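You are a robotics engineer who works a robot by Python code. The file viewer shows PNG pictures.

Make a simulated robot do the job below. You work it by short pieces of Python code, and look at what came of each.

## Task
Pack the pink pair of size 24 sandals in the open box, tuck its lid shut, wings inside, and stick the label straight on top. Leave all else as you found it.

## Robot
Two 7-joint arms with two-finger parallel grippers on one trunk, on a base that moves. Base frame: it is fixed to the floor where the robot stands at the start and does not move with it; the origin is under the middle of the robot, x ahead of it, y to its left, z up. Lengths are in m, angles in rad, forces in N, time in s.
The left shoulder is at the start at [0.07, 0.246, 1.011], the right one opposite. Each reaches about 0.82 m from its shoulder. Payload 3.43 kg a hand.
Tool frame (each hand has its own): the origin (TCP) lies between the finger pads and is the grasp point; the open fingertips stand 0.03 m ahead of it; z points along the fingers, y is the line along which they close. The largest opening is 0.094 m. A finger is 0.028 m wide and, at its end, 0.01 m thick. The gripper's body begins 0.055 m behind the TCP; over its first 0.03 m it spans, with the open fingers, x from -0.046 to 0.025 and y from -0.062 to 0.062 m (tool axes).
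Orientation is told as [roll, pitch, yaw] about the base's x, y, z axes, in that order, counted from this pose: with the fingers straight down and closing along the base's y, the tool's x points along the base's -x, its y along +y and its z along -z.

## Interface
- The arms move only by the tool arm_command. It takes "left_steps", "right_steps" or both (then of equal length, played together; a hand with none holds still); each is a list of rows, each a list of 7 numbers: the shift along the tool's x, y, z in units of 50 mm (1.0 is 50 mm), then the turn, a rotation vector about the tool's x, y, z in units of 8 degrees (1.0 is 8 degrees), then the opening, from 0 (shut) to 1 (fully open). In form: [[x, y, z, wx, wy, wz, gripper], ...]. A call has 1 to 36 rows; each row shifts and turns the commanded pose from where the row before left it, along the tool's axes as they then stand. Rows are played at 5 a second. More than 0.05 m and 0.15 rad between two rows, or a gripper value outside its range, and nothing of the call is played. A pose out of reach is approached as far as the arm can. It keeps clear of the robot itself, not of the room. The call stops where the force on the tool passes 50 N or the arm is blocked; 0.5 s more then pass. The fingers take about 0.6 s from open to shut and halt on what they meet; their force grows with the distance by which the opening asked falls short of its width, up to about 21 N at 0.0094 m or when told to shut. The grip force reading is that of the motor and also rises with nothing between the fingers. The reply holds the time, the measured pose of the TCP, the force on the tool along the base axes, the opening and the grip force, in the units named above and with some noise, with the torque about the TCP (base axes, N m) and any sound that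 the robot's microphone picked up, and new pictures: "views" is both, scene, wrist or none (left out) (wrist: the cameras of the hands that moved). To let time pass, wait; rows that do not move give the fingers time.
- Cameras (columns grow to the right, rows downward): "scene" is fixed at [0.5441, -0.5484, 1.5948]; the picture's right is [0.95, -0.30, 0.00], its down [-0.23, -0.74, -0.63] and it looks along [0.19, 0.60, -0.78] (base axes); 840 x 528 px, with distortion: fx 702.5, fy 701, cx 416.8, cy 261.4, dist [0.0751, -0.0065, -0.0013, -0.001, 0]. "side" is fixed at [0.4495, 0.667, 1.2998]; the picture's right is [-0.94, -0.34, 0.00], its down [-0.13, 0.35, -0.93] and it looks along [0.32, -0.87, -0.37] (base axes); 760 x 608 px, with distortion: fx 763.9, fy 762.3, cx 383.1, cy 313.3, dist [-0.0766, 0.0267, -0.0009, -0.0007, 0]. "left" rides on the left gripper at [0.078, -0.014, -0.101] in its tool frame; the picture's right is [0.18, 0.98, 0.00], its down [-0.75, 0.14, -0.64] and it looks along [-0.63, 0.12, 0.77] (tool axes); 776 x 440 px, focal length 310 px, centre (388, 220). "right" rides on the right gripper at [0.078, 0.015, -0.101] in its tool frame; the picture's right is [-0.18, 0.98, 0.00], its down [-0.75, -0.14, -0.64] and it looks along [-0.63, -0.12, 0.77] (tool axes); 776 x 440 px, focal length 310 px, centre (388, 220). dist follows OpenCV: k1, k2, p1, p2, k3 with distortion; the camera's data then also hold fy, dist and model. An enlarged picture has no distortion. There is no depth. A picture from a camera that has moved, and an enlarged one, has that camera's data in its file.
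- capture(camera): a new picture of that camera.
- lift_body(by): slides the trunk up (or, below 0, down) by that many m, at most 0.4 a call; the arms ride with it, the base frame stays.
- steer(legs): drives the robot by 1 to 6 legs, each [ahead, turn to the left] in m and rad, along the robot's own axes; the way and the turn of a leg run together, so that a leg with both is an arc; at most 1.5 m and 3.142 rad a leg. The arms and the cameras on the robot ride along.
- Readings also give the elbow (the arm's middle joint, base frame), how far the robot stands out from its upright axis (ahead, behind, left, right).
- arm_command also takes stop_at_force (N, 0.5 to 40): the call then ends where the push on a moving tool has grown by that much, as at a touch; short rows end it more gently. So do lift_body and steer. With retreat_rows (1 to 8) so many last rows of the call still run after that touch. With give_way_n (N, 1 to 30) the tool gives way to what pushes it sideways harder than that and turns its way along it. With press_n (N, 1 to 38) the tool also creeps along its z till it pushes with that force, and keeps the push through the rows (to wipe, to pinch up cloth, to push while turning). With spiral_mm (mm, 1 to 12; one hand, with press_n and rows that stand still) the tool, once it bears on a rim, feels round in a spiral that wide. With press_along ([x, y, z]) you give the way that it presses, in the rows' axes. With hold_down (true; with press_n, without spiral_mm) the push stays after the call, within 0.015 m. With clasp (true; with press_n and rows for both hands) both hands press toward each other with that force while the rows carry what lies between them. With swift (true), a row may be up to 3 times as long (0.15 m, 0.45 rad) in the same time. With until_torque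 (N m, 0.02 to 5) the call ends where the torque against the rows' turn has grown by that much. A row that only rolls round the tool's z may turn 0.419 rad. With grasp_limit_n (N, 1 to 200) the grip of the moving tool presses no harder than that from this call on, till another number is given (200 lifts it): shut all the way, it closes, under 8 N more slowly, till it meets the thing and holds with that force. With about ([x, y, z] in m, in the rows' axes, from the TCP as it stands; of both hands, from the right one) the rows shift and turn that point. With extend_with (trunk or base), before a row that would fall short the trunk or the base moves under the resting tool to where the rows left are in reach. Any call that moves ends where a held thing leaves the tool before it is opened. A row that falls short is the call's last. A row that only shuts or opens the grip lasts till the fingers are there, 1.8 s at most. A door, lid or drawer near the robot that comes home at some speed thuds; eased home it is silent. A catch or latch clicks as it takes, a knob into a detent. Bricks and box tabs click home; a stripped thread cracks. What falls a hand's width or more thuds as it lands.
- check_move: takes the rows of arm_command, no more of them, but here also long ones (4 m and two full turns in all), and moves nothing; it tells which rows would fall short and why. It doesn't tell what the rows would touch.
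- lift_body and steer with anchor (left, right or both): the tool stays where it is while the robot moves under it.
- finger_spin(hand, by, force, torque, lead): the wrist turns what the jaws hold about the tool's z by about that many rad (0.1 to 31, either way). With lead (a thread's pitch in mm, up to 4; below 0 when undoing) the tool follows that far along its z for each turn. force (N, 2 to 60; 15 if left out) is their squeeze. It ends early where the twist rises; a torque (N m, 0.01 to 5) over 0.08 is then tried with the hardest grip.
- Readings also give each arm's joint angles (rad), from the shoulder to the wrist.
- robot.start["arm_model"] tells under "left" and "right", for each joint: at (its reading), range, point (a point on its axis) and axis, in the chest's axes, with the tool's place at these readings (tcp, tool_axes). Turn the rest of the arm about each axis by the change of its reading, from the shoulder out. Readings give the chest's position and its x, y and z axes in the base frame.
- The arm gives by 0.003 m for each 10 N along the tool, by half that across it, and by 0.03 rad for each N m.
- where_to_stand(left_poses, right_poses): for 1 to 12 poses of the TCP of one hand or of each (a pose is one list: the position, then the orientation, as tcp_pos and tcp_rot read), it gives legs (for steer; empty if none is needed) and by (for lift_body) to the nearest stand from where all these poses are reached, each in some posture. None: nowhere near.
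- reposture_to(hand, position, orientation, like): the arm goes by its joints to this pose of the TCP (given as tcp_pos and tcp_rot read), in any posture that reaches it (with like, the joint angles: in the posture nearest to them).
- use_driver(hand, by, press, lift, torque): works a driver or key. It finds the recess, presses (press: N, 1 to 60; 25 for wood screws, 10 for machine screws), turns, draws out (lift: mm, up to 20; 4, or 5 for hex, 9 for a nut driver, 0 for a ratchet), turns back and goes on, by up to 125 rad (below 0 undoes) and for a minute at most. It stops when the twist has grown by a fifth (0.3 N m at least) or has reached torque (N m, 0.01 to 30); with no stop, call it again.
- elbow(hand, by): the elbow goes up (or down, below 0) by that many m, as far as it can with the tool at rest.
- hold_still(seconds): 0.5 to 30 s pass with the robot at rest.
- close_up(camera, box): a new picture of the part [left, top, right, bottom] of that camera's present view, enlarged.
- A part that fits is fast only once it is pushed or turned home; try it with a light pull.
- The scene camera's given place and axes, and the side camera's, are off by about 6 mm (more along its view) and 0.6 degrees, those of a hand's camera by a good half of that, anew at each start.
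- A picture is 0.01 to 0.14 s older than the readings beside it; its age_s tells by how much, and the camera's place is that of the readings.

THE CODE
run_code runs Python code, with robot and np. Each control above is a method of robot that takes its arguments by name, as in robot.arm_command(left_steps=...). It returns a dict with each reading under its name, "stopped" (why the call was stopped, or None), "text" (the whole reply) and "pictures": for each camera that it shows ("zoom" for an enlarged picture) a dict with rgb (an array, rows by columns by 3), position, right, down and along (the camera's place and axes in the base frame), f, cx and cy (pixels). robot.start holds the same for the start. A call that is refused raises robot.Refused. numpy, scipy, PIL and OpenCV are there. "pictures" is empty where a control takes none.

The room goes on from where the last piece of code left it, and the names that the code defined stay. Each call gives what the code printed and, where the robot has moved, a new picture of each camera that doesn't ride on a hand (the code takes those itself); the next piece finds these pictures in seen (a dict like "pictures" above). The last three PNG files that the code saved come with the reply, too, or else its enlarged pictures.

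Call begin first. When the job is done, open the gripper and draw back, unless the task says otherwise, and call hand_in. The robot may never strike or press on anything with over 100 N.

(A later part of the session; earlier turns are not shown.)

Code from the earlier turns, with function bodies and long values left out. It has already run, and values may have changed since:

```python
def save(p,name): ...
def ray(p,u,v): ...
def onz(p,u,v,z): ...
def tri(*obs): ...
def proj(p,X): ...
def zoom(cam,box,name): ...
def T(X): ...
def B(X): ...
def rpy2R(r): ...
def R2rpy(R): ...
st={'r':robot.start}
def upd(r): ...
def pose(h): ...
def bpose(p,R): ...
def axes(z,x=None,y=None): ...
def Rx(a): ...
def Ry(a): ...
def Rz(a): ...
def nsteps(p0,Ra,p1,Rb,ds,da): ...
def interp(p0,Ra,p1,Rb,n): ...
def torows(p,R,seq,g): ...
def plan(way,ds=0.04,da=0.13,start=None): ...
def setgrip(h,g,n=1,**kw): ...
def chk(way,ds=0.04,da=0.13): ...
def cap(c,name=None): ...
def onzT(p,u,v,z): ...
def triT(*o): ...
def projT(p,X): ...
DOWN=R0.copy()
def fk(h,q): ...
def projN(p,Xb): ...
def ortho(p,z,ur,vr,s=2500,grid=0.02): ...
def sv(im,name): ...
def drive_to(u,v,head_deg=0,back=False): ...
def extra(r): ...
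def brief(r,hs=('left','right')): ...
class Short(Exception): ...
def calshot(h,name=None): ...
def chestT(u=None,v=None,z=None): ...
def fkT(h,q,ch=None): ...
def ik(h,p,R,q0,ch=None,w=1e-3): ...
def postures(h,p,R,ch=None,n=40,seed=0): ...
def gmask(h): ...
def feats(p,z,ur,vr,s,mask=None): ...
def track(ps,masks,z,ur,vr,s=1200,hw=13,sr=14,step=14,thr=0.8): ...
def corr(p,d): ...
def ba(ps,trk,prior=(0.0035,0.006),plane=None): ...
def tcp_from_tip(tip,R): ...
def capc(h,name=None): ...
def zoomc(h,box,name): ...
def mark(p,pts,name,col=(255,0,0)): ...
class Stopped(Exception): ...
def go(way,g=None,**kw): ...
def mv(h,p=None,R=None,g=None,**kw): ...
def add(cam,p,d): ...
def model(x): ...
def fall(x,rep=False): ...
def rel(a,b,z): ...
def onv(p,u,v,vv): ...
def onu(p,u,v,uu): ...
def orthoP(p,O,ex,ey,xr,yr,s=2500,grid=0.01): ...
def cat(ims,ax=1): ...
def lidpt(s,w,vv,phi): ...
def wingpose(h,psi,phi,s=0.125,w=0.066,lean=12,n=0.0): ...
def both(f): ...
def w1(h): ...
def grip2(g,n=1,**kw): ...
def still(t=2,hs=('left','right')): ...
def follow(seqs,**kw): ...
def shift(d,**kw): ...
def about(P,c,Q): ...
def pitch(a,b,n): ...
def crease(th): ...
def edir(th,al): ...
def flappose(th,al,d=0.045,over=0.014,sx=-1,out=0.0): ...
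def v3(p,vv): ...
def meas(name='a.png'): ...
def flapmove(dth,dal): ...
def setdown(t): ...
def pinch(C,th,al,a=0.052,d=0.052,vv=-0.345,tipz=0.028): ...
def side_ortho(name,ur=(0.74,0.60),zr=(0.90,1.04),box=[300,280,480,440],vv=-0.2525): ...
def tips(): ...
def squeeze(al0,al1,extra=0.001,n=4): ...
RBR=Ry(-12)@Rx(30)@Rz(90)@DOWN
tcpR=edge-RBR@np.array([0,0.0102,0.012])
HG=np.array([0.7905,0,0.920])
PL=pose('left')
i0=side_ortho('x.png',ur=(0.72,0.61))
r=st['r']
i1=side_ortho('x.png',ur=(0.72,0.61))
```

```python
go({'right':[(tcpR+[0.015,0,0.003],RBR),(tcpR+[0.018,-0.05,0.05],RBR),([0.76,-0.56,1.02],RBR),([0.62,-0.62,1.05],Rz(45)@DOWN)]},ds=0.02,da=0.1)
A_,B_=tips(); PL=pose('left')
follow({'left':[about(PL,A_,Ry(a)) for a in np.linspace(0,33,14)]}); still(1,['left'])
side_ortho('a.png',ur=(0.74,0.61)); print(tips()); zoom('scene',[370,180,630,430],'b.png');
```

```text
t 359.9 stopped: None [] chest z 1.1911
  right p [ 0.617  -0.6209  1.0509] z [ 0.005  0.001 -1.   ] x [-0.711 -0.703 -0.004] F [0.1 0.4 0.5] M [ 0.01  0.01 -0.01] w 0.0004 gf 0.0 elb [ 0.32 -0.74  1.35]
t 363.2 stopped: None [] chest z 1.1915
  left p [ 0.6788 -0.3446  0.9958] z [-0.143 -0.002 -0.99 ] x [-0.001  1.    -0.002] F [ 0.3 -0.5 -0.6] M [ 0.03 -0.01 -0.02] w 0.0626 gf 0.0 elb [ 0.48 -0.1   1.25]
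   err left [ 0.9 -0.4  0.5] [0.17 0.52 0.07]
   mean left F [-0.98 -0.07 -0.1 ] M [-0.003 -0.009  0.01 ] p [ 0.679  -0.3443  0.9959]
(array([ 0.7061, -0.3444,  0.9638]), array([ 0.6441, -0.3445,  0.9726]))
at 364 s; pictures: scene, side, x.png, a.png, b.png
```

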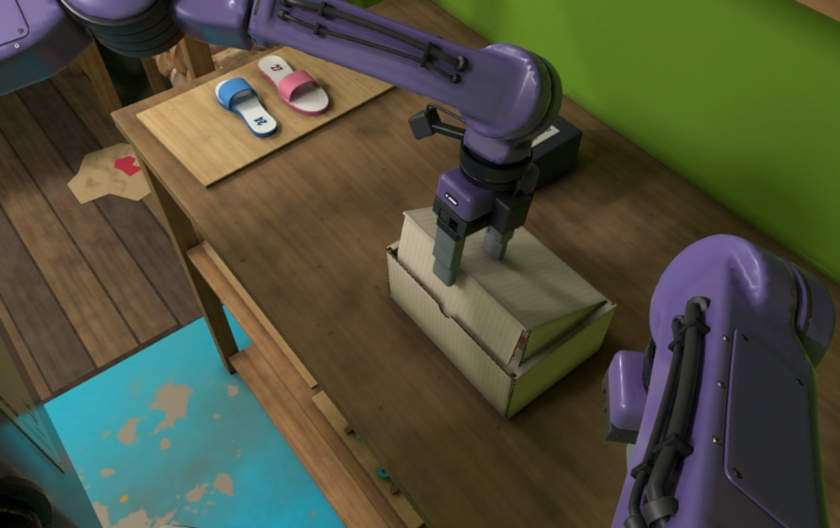

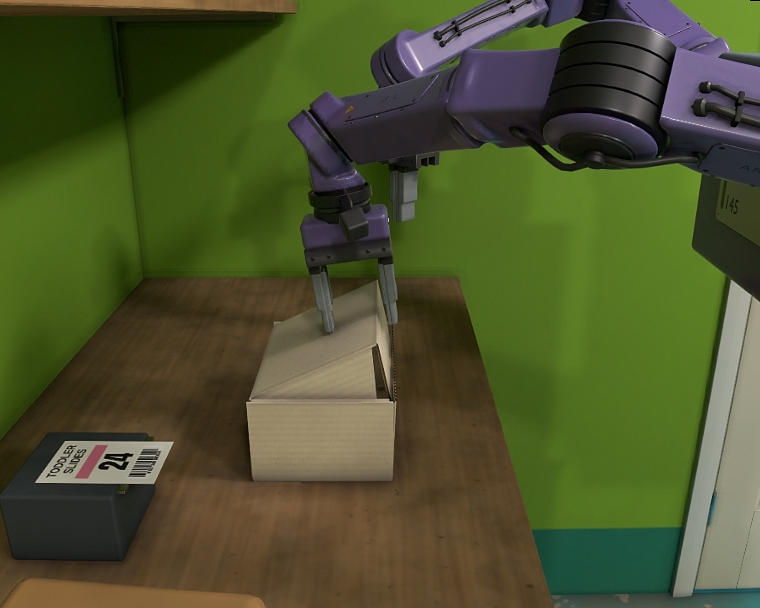

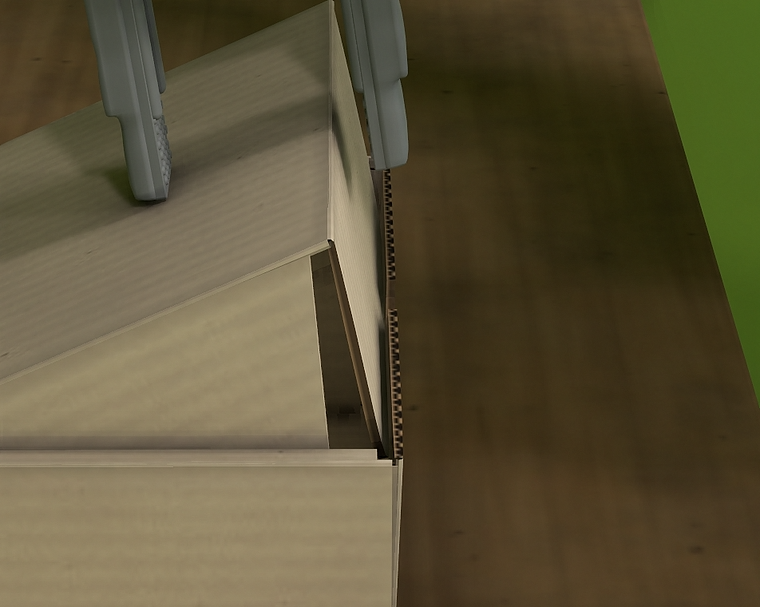

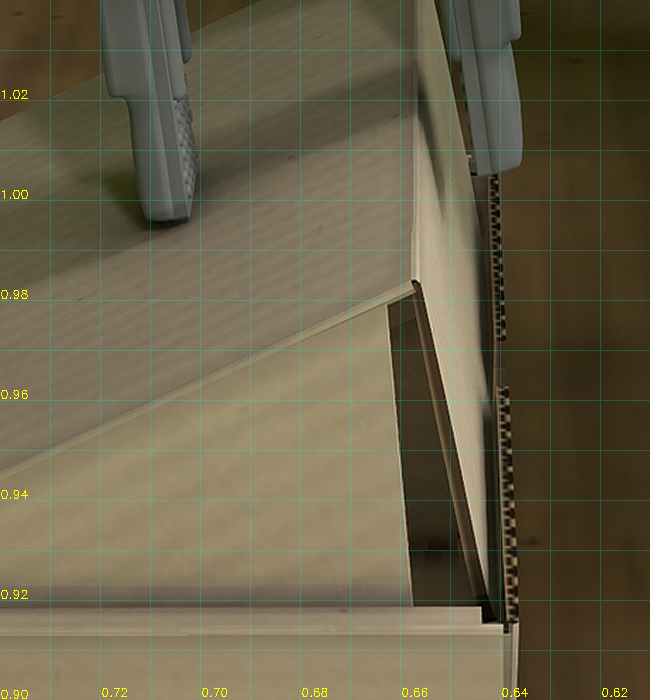

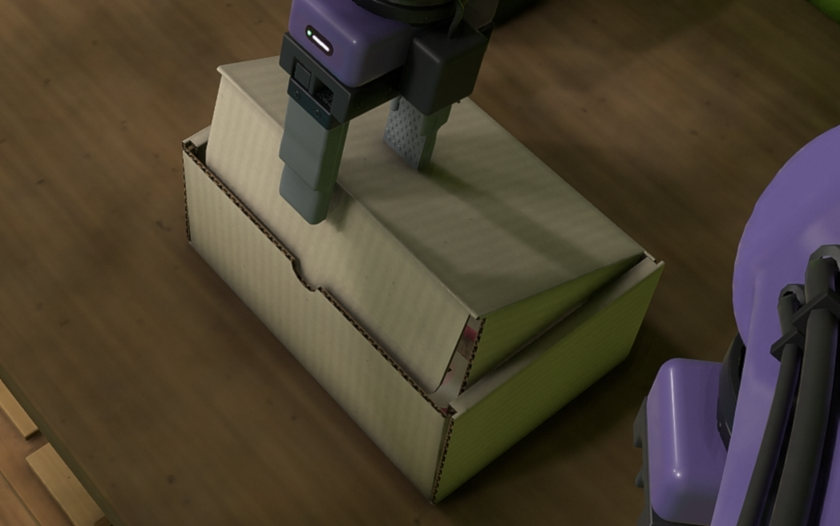

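```python
HG=np.array([0.792,0,0.920]); A_,B_=tips(); PL=pose('left')
def arcA(a): 
    q=HG+Ry(-a)@(A_-HG); return PL[0]+q-A_,PL[1]
r=follow({'left':[arcA(a) for a in np.linspace(0,12,11)]},stop_at_force=10); still(1,['left'])
i0=side_ortho('x.png',ur=(0.74,0.61),zr=(0.89,1.0))
if not r['stopped']:
    r=follow({'left':[arcA(a) for a in np.linspace(12,21,11)]},stop_at_force=10); still(1,['left'])
i1=side_ortho('x.png',ur=(0.74,0.61),zr=(0.89,1.0)); print(tips())
sv(cat([i0,i1]),'a.png'); zoom('scene',[370,180,630,430],'b.png');
```

```text
t 366.7 stopped: None [] chest z 1.1915
  left p [ 0.6711 -0.3459  0.9763] z [-0.136 -0.009 -0.991] x [-0.003  1.    -0.009] F [ 1.  -1.4  2.4] M [-0.02 -0.1  -0.04] w 0.0627 gf 0.2 elb [ 0.48 -0.1   1.25]
   err left [-0.7 -1.6 -0.8] [-0.29 -0.29  0.12]
   mean left F [ 0.45 -0.8   1.5 ] M [-0.038 -0.103 -0.05 ] p [ 0.6711 -0.3459  0.9763]
t 370.2 stopped: None [] chest z 1.1915
  left p [ 0.6687 -0.3453  0.963 ] z [-0.135 -0.007 -0.991] x [-0.001  1.    -0.007] F [ 0.4 -0.9  3. ] M [-0.04 -0.16 -0.04] w 0.0627 gf 0.1 elb [ 0.48 -0.1   1.24]
   err left [-0.4 -1.   0.8] [-0.17 -0.34  0.  ]
   mean left F [ 1.49 -2.04  1.3 ] M [-0.006 -0.104 -0.08 ] p [ 0.6686 -0.3452  0.963 ]
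(array([ 0.6958, -0.3454,  0.931 ]), array([ 0.6337, -0.3454,  0.9395]))
at 371 s; pictures: scene, side, x.png, a.png, b.png
```

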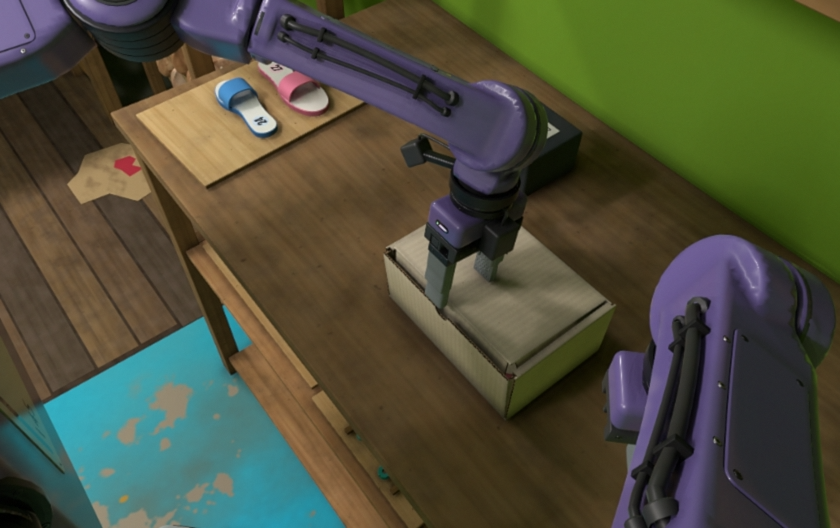

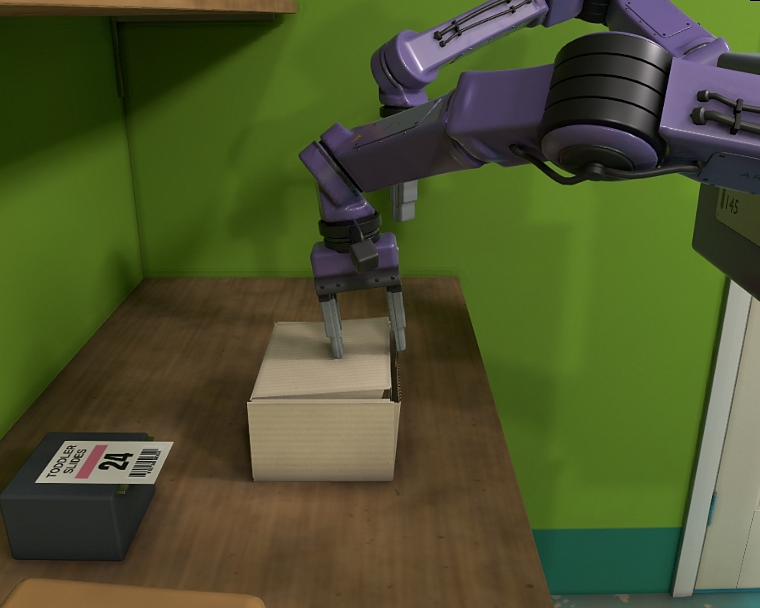

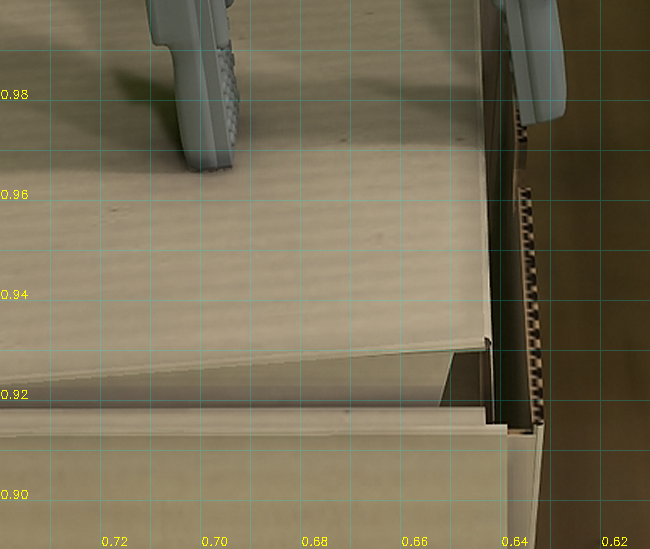

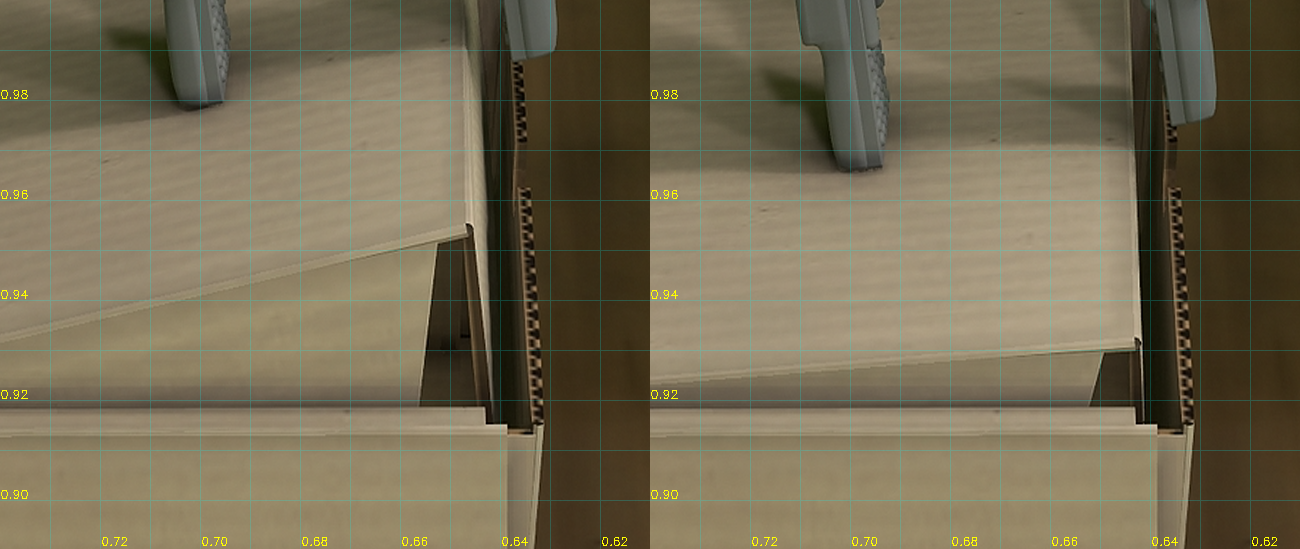

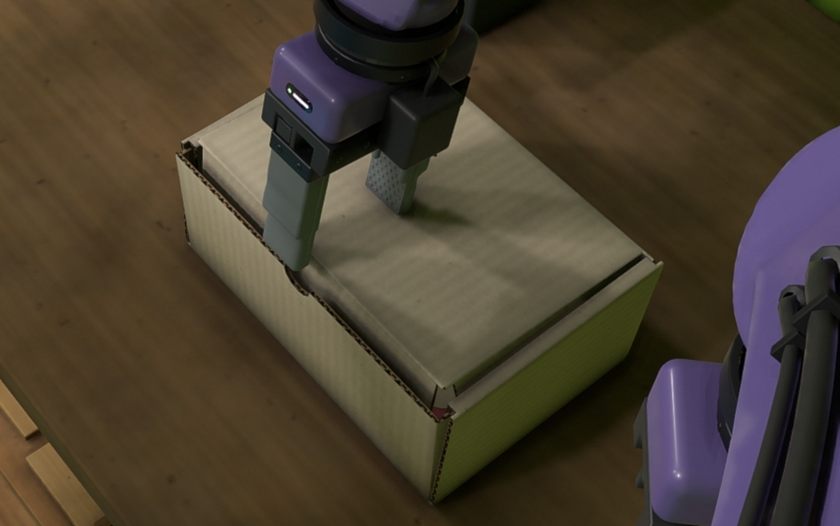

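```python
p,R=pose('left')
r=mv('left',p+[0,0,-0.0075],R,ds=0.0006,stop_at_force=6); still(1,['left']); print(tips())
side_ortho('a.png',ur=(0.80,0.61),zr=(0.87,1.0),box=[230,290,440,440]); zoom('scene',[370,180,630,430],'b.png');
```

```text
t 373.9 stopped: None [] chest z 1.1915
  left p [ 0.669  -0.3445  0.9556] z [-0.137 -0.005 -0.991] x [-0.001  1.    -0.005] F [0.1 0.3 2.2] M [ 0.   -0.08 -0.03] w 0.0624 gf 0.1 elb [ 0.49 -0.1   1.23]
   mean left F [-0.23  0.83  2.3 ] M [ 0.049 -0.071  0.04 ] p [ 0.6691 -0.3445  0.9551]
(array([ 0.6961, -0.3446,  0.9231]), array([ 0.6343, -0.3447,  0.9316]))
at 375 s; pictures: scene, side, x.png, a.png, b.png
```

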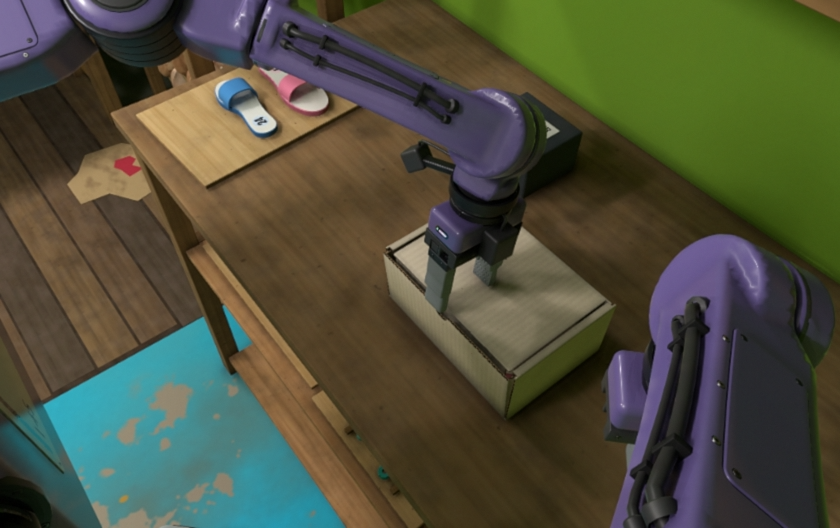

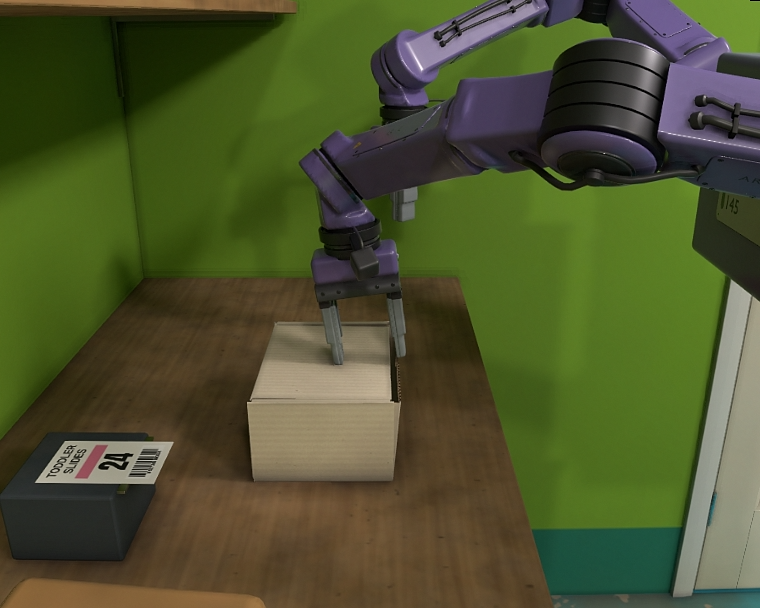

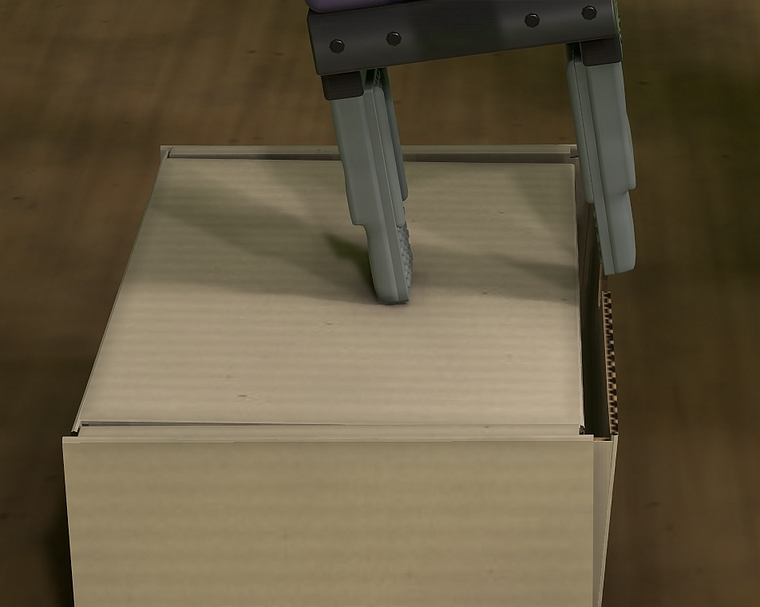

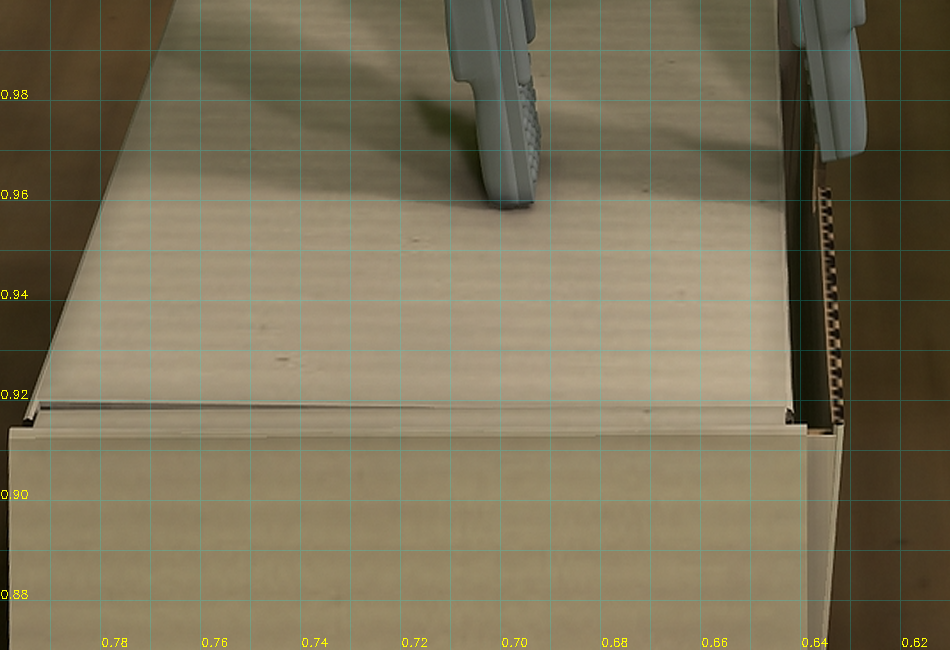

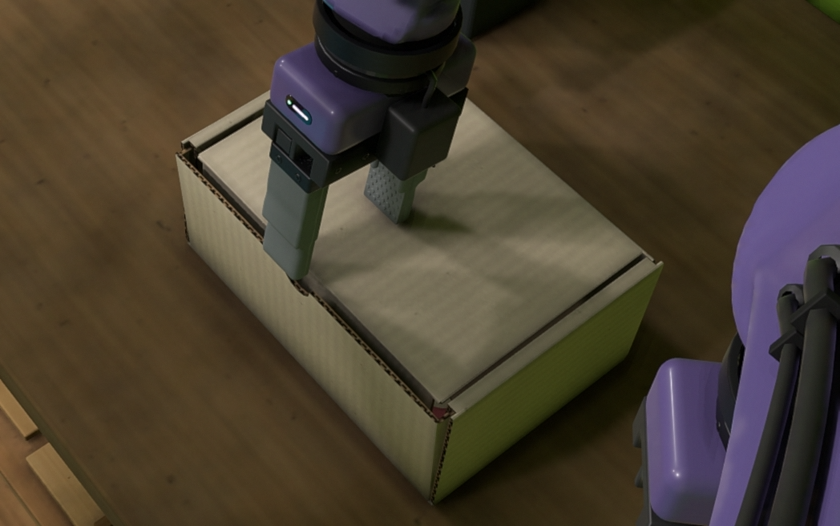

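```python
p,R=pose('left')
mv('left',p+[0,0,0.02],R,ds=0.004)
mv('left',[0.69,-0.34,1.04],Ry(8)@DOWN,g=1.0,ds=0.02); still(3,['left'])
side_ortho('a.png',ur=(0.80,0.61),zr=(0.81,0.96),box=[230,300,440,490]); zoom('scene',[370,180,630,430],'b.png'); pl=capc('left','c.png')
```

```text
t 376.4 stopped: None [] chest z 1.1915
  left p [ 0.6703 -0.3456  0.9735] z [-0.138 -0.006 -0.99 ] x [-0.003  1.    -0.006] F [0.1 0.3 0. ] M [0.01 0.04 0.02] w 0.0626 gf 0.0 elb [ 0.48 -0.1   1.25]
t 379.5 stopped: None [] chest z 1.1908
  left p [ 0.6884 -0.3384  1.0403] z [-0.137  0.006 -0.991] x [-0.991 -0.002  0.137] F [ 0.3  0.1 -0.2] M [ 0.03 -0.01 -0.01] w 0.0936 gf 0.1 elb [ 0.46 -0.13  1.29]
   mean left F [ 0.21 -0.29  0.8 ] M [ 0.012 -0.026  0.02 ] p [ 0.6885 -0.3385  1.0403]
at 382 s; pictures: scene, side, a.png, b.png, c.png
```

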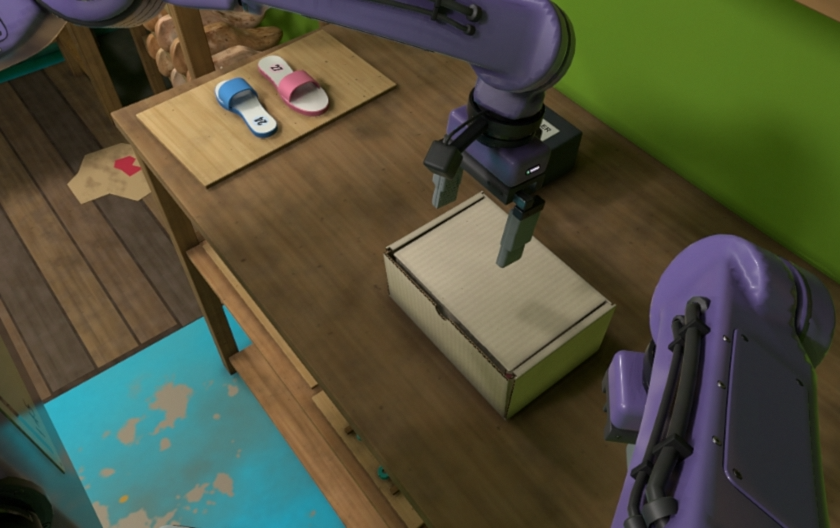

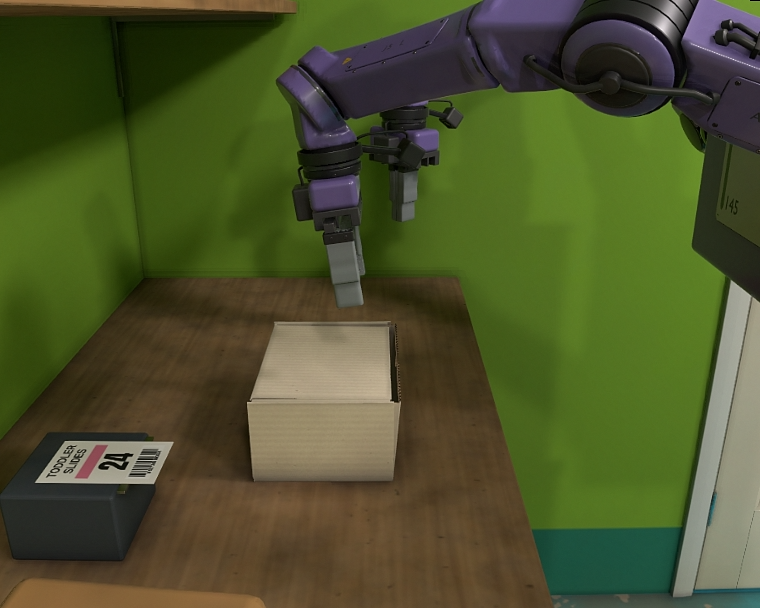

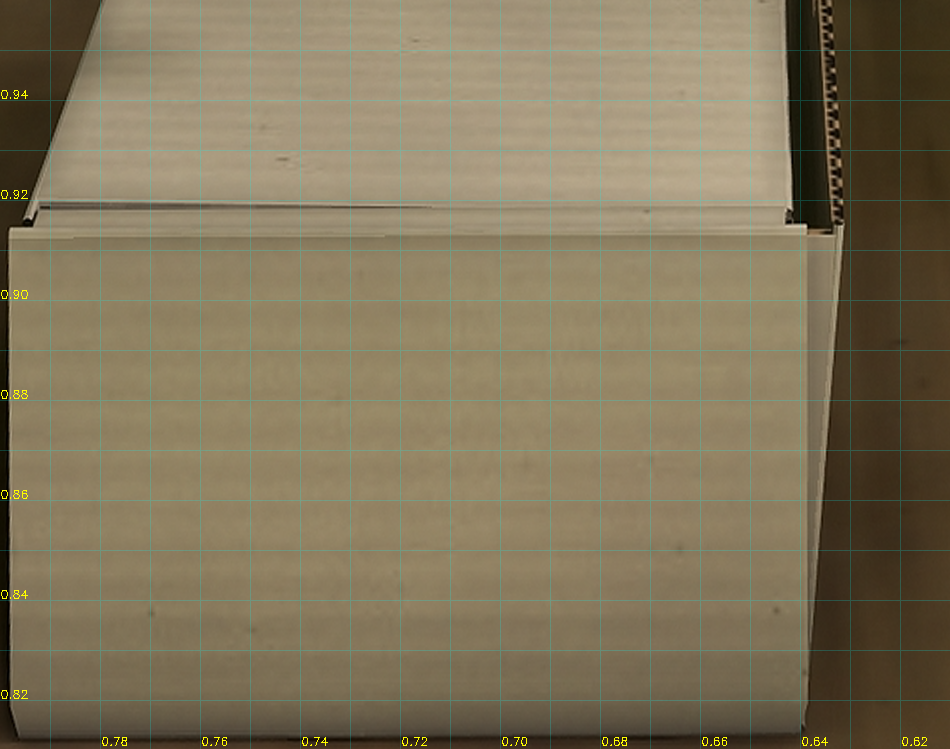

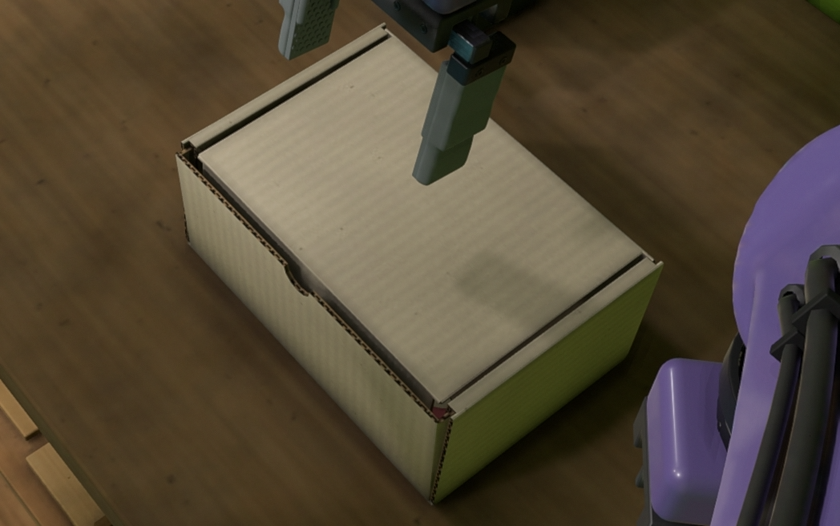

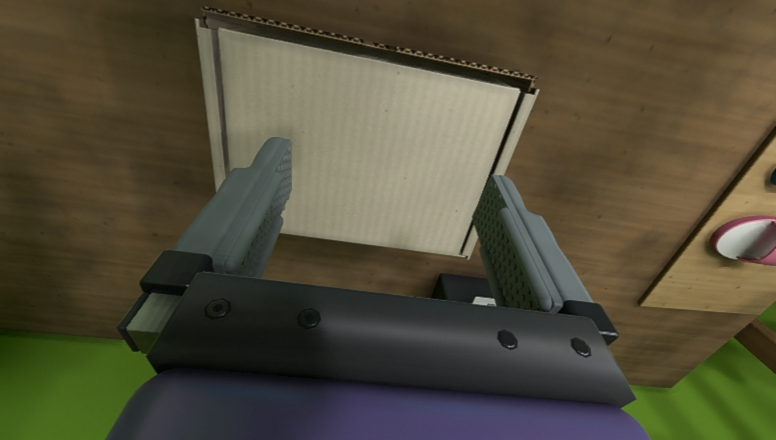

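```python
sv(ortho(pl,0.9215,(0.61,0.82),(-0.49,-0.22),3000,0.01),'a.png')
RLs=Ry(-30)@DOWN; RRs=Ry(-15)@DOWN
go({'left':[([0.58,-0.33,1.02],Ry(-20)@DOWN),([0.5555,-0.355,0.97],RLs),([0.5555,-0.355,0.922],RLs)]},g=0.9,ds=0.02)
go({'right':[([0.72,-0.55,1.03],Rz(20)@RRs),([0.815,-0.37,1.00],RRs),([0.822,-0.356,0.97],RRs)]},g=0.9,ds=0.025,grasp_limit_n=200)
mv('right',[0.822,-0.356,0.91],RRs,ds=0.01)
zoom('side',[200,230,520,490],'b.png'); cap('right','c.png');
```

```text
t 386.3 stopped: None [] chest z 1.1924
  left p [ 0.5556 -0.357   0.9233] z [ 0.497  0.    -0.868] x [-0.868 -0.004 -0.497] F [ 0.1 -0.1 -0.2] M [ 0.01 -0.    0.  ] w 0.0848 gf 0.1 elb [ 0.44 -0.13  1.33]
t 390.2 stopped: None [] chest z 1.1913
  right p [ 0.8211 -0.3541  0.9706] z [ 0.261 -0.002 -0.965] x [-0.965 -0.008 -0.261] F [-0.5  0.4 -0.4] M [-0.02 -0.    0.  ] w 0.0847 gf 0.0 elb [ 0.48 -0.49  1.25]
t 392.1 stopped: None [] chest z 1.1913
  right p [ 0.8247 -0.356   0.9089] z [ 0.253  0.    -0.967] x [-0.967  0.003 -0.253] F [-0.3 -0.4 -0.7] M [-0.02 -0.   -0.02] w 0.0847 gf 0.0 elb [ 0.48 -0.48  1.21]
at 392 s; pictures: scene, side, a.png, b.png, c.png
```

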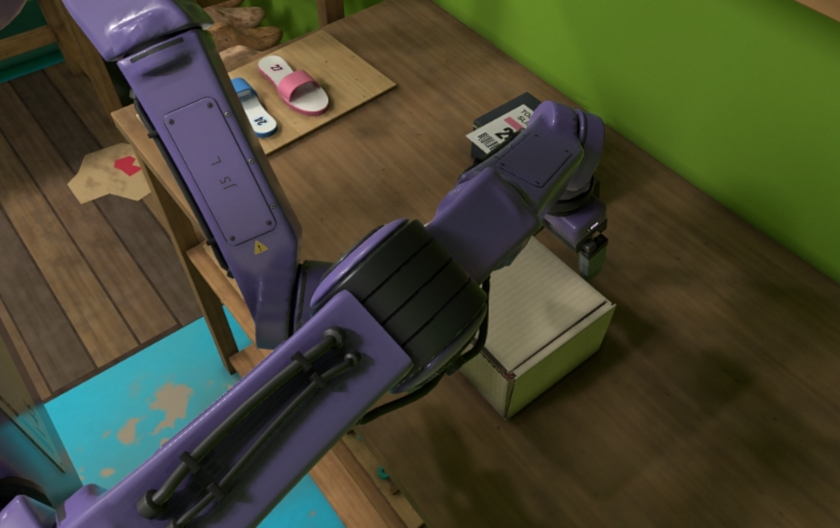

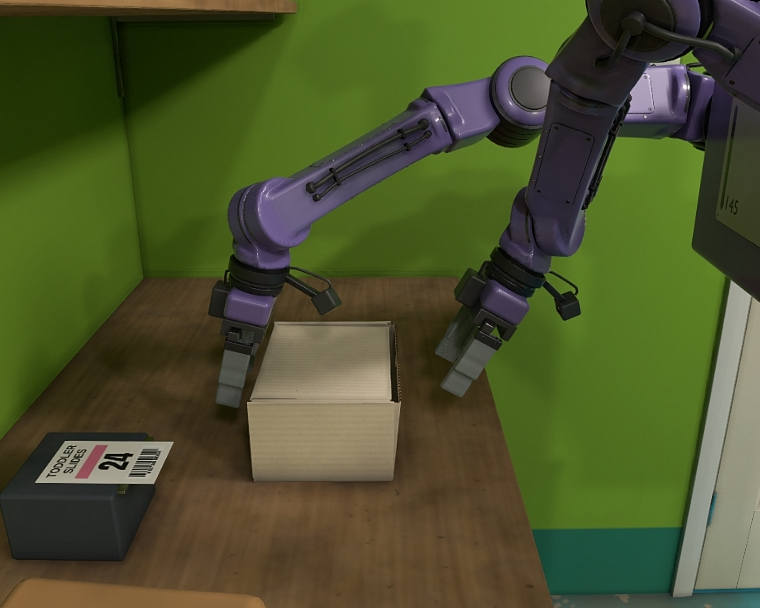

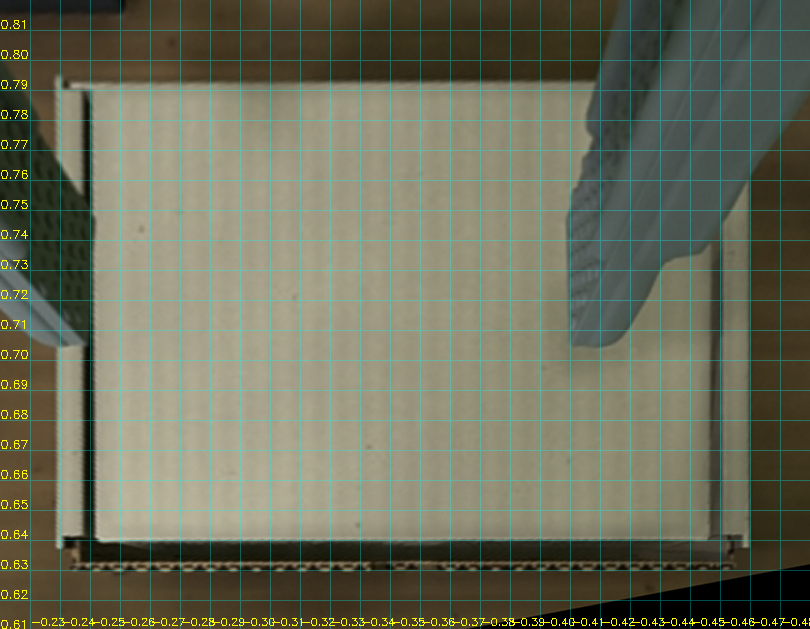

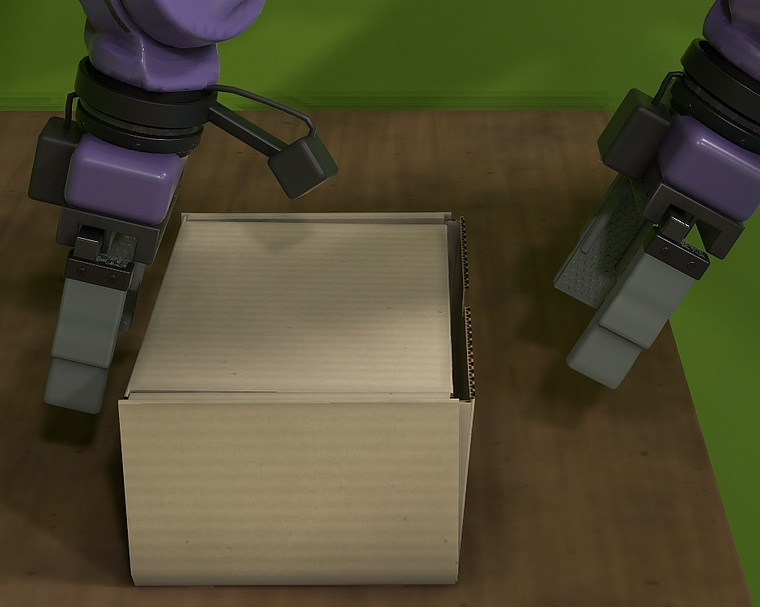

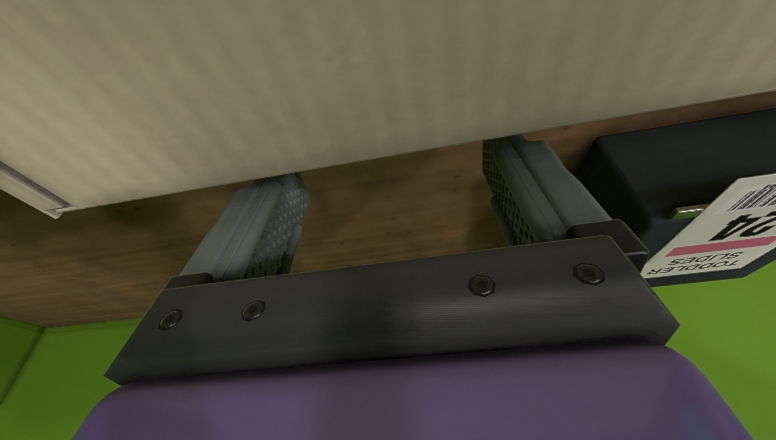

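```python
r=mv('right',[0.768,-0.356,0.909],RRs,ds=0.003,stop_at_force=5); still(1)
z=zoomc('side',[280,300,480,490],'a.png')
if not r['stopped']:
    r=mv('right',[0.752,-0.356,0.909],RRs,ds=0.0008,stop_at_force=4); still(1)
z=zoomc('side',[280,300,480,490],'b.png')
```

```text
t 396.6 stopped: None [] chest z 1.1913
  right p [ 0.7671 -0.3566  0.909 ] z [ 0.267  0.002 -0.964] x [-0.964  0.006 -0.267] F [-0.3  1.1 -0.4] M [-0.    0.02  0.01] w 0.0847 gf 0.2 elb [ 0.47 -0.5   1.28]
   mean left F [-0.21 -0.56 -0.4 ] M [-0.003  0.022  0.02 ] p [ 0.5556 -0.357   0.9233]
   mean right F [ 0.08 -0.67  0.1 ] M [-0.004 -0.041 -0.02 ] p [ 0.7672 -0.3567  0.9089]
t 400.2 stopped: stopped in row 11 (right hand): the force on the tool changed by as much as was asked; the commanded pose now lies on the row's line, as far along as the tool got ["stopped in row 11 (right hand): the force on the tool changed by as much as was asked; the commanded pose now lies on the row's line, as far along as the tool got"] chest z 1.1913
  right p [ 0.7604 -0.3563  0.9103] z [ 0.266  0.001 -0.964] x [-0.964  0.004 -0.266] F [-0.  -0.3  0.5] M [-0.03  0.    0.08] w 0.0847 gf 0.2 elb [ 0.47 -0.5   1.28]
   mean left F [-1.13  0.41 -0.1 ] M [-0.002  0.054 -0.05 ] p [ 0.5537 -0.3569  0.9227]
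   mean right F [-0.2   0.61  1.2 ] M [-0.048 -0.014  0.02 ] p [ 0.7605 -0.3562  0.9101]
at 401 s; pictures: scene, side, a.png, b.png
```

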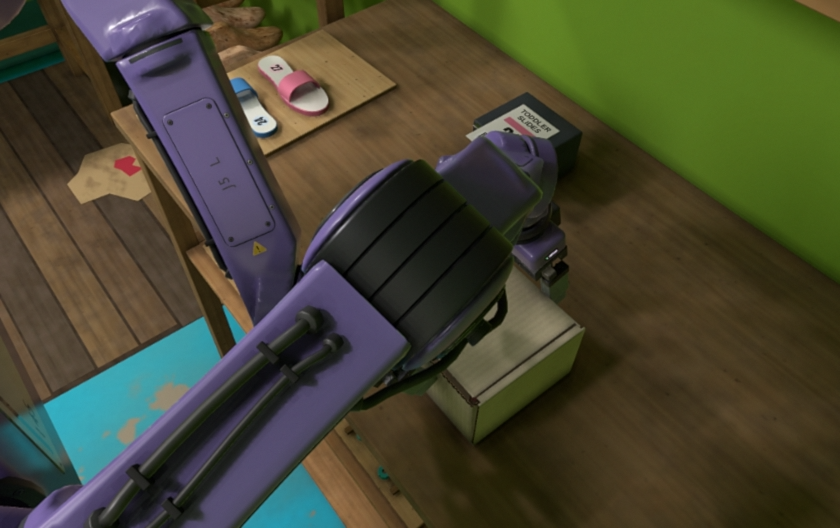

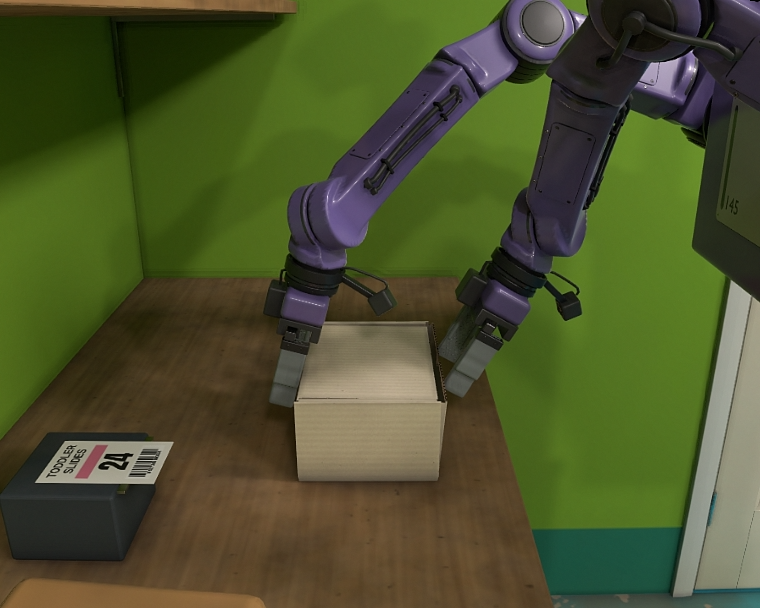

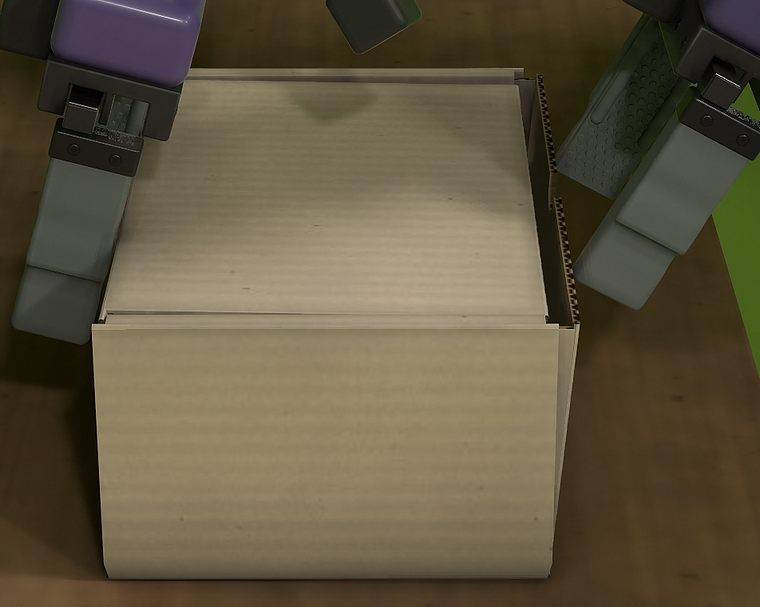

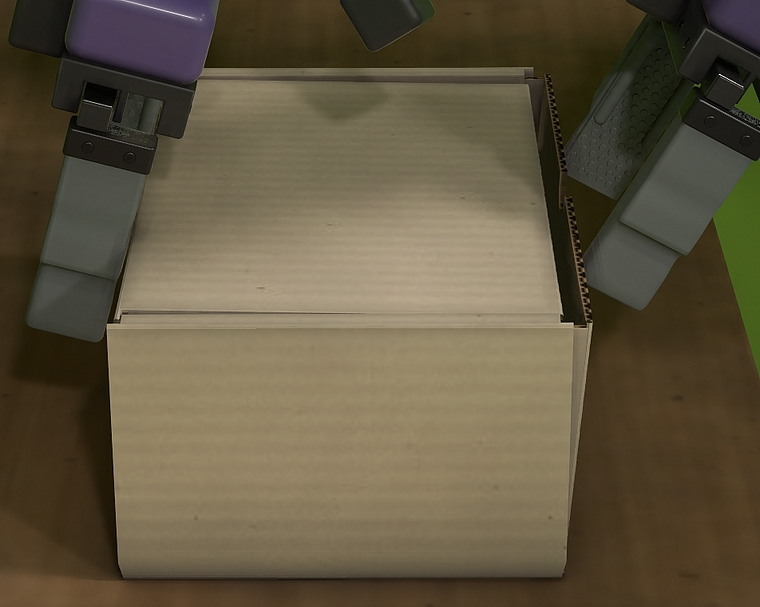

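```python
ims=[]
for i in range(5):
    shift({'right':[-0.0015,0,0]}); r=still(1)
    z=zoomc('side',[400,380,470,430],'x.png'); ims.append(orthoP(z,[0,-0.2385,0],[1,0,0],[0,0,1],(0.605,0.57),(0.89,0.935),6000,0.005))
    if abs(T(r['left_force'])[0])>8: break
sv(cat(ims),'a.png'); z=zoomc('side',[280,300,480,490],'b.png')
```

```text
t 401.8 stopped: None [] chest z 1.1913
  right p [ 0.7601 -0.3561  0.9102] z [ 0.267  0.003 -0.964] x [-0.964  0.004 -0.267] F [2.3 0.7 0.6] M [0.02 0.02 0.05] w 0.0847 gf 0.0 elb [ 0.47 -0.5   1.28]
   mean left F [-1.85  0.47 -0.7 ] M [ 0.013  0.006 -0.07 ] p [ 0.5536 -0.3568  0.9226]
   mean right F [2.84 0.77 0.2 ] M [-0.006  0.013  0.04 ] p [ 0.7599 -0.3562  0.9103]
t 403.3 stopped: None [] chest z 1.1913
  right p [ 0.7598 -0.3576  0.9095] z [ 0.267  0.003 -0.964] x [-0.964  0.004 -0.267] F [4.7 0.2 0.2] M [-0.03  0.03  0.07] w 0.0848 gf 0.1 elb [ 0.47 -0.5   1.28]
   mean left F [-3.67  1.02  0.  ] M [-0.002  0.054 -0.01 ] p [ 0.5531 -0.357   0.9225]
   mean right F [4.09 0.42 0.  ] M [-0.033  0.055  0.12 ] p [ 0.7594 -0.3574  0.9096]
t 404.8 stopped: None [] chest z 1.1913
  right p [ 0.7588 -0.3553  0.9087] z [ 0.268  0.003 -0.963] x [-0.964  0.002 -0.268] F [ 4.6 -0.4  0.4] M [0.11 0.02 0.09] w 0.0848 gf 0.0 elb [ 0.47 -0.5   1.28]
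   mean left F [-3.46 -0.44 -0.4 ] M [ 0.023  0.034 -0.07 ] p [ 0.5547 -0.357   0.9217]
   mean right F [5.16 1.31 2.1 ] M [-0.058  0.074  0.03 ] p [ 0.7585 -0.3553  0.9087]
t 406.4 stopped: None [] chest z 1.1913
  right p [ 0.7563 -0.3573  0.9107] z [ 0.266  0.001 -0.964] x [-0.964  0.002 -0.266] F [4.3 1.2 3.7] M [-0.06  0.07  0.04] w 0.0848 gf 0.1 elb [ 0.47 -0.5   1.28]
   mean left F [-4.29 -0.67  0.1 ] M [-0.02   0.061 -0.07 ] p [ 0.5546 -0.357   0.9218]
   mean right F [4.53 0.15 2.5 ] M [-0.08   0.072  0.07 ] p [ 0.7562 -0.3572  0.9106]
t 407.9 stopped: None [] chest z 1.1913
  right p [ 0.7555 -0.3565  0.9104] z [ 0.266  0.001 -0.964] x [-0.964  0.002 -0.266] F [5.  0.1 1.7] M [-0.21  0.08  0.05] w 0.0848 gf 0.1 elb [ 0.47 -0.5   1.29]
   mean left F [-4.89  0.3   0.  ] M [-0.004  0.076 -0.04 ] p [ 0.5545 -0.3571  0.9217]
   mean right F [4.43 0.19 2.  ] M [-0.051  0.093  0.07 ] p [ 0.7552 -0.3565  0.9104]
at 409 s; pictures: scene, side, x.png, a.png, b.png
```

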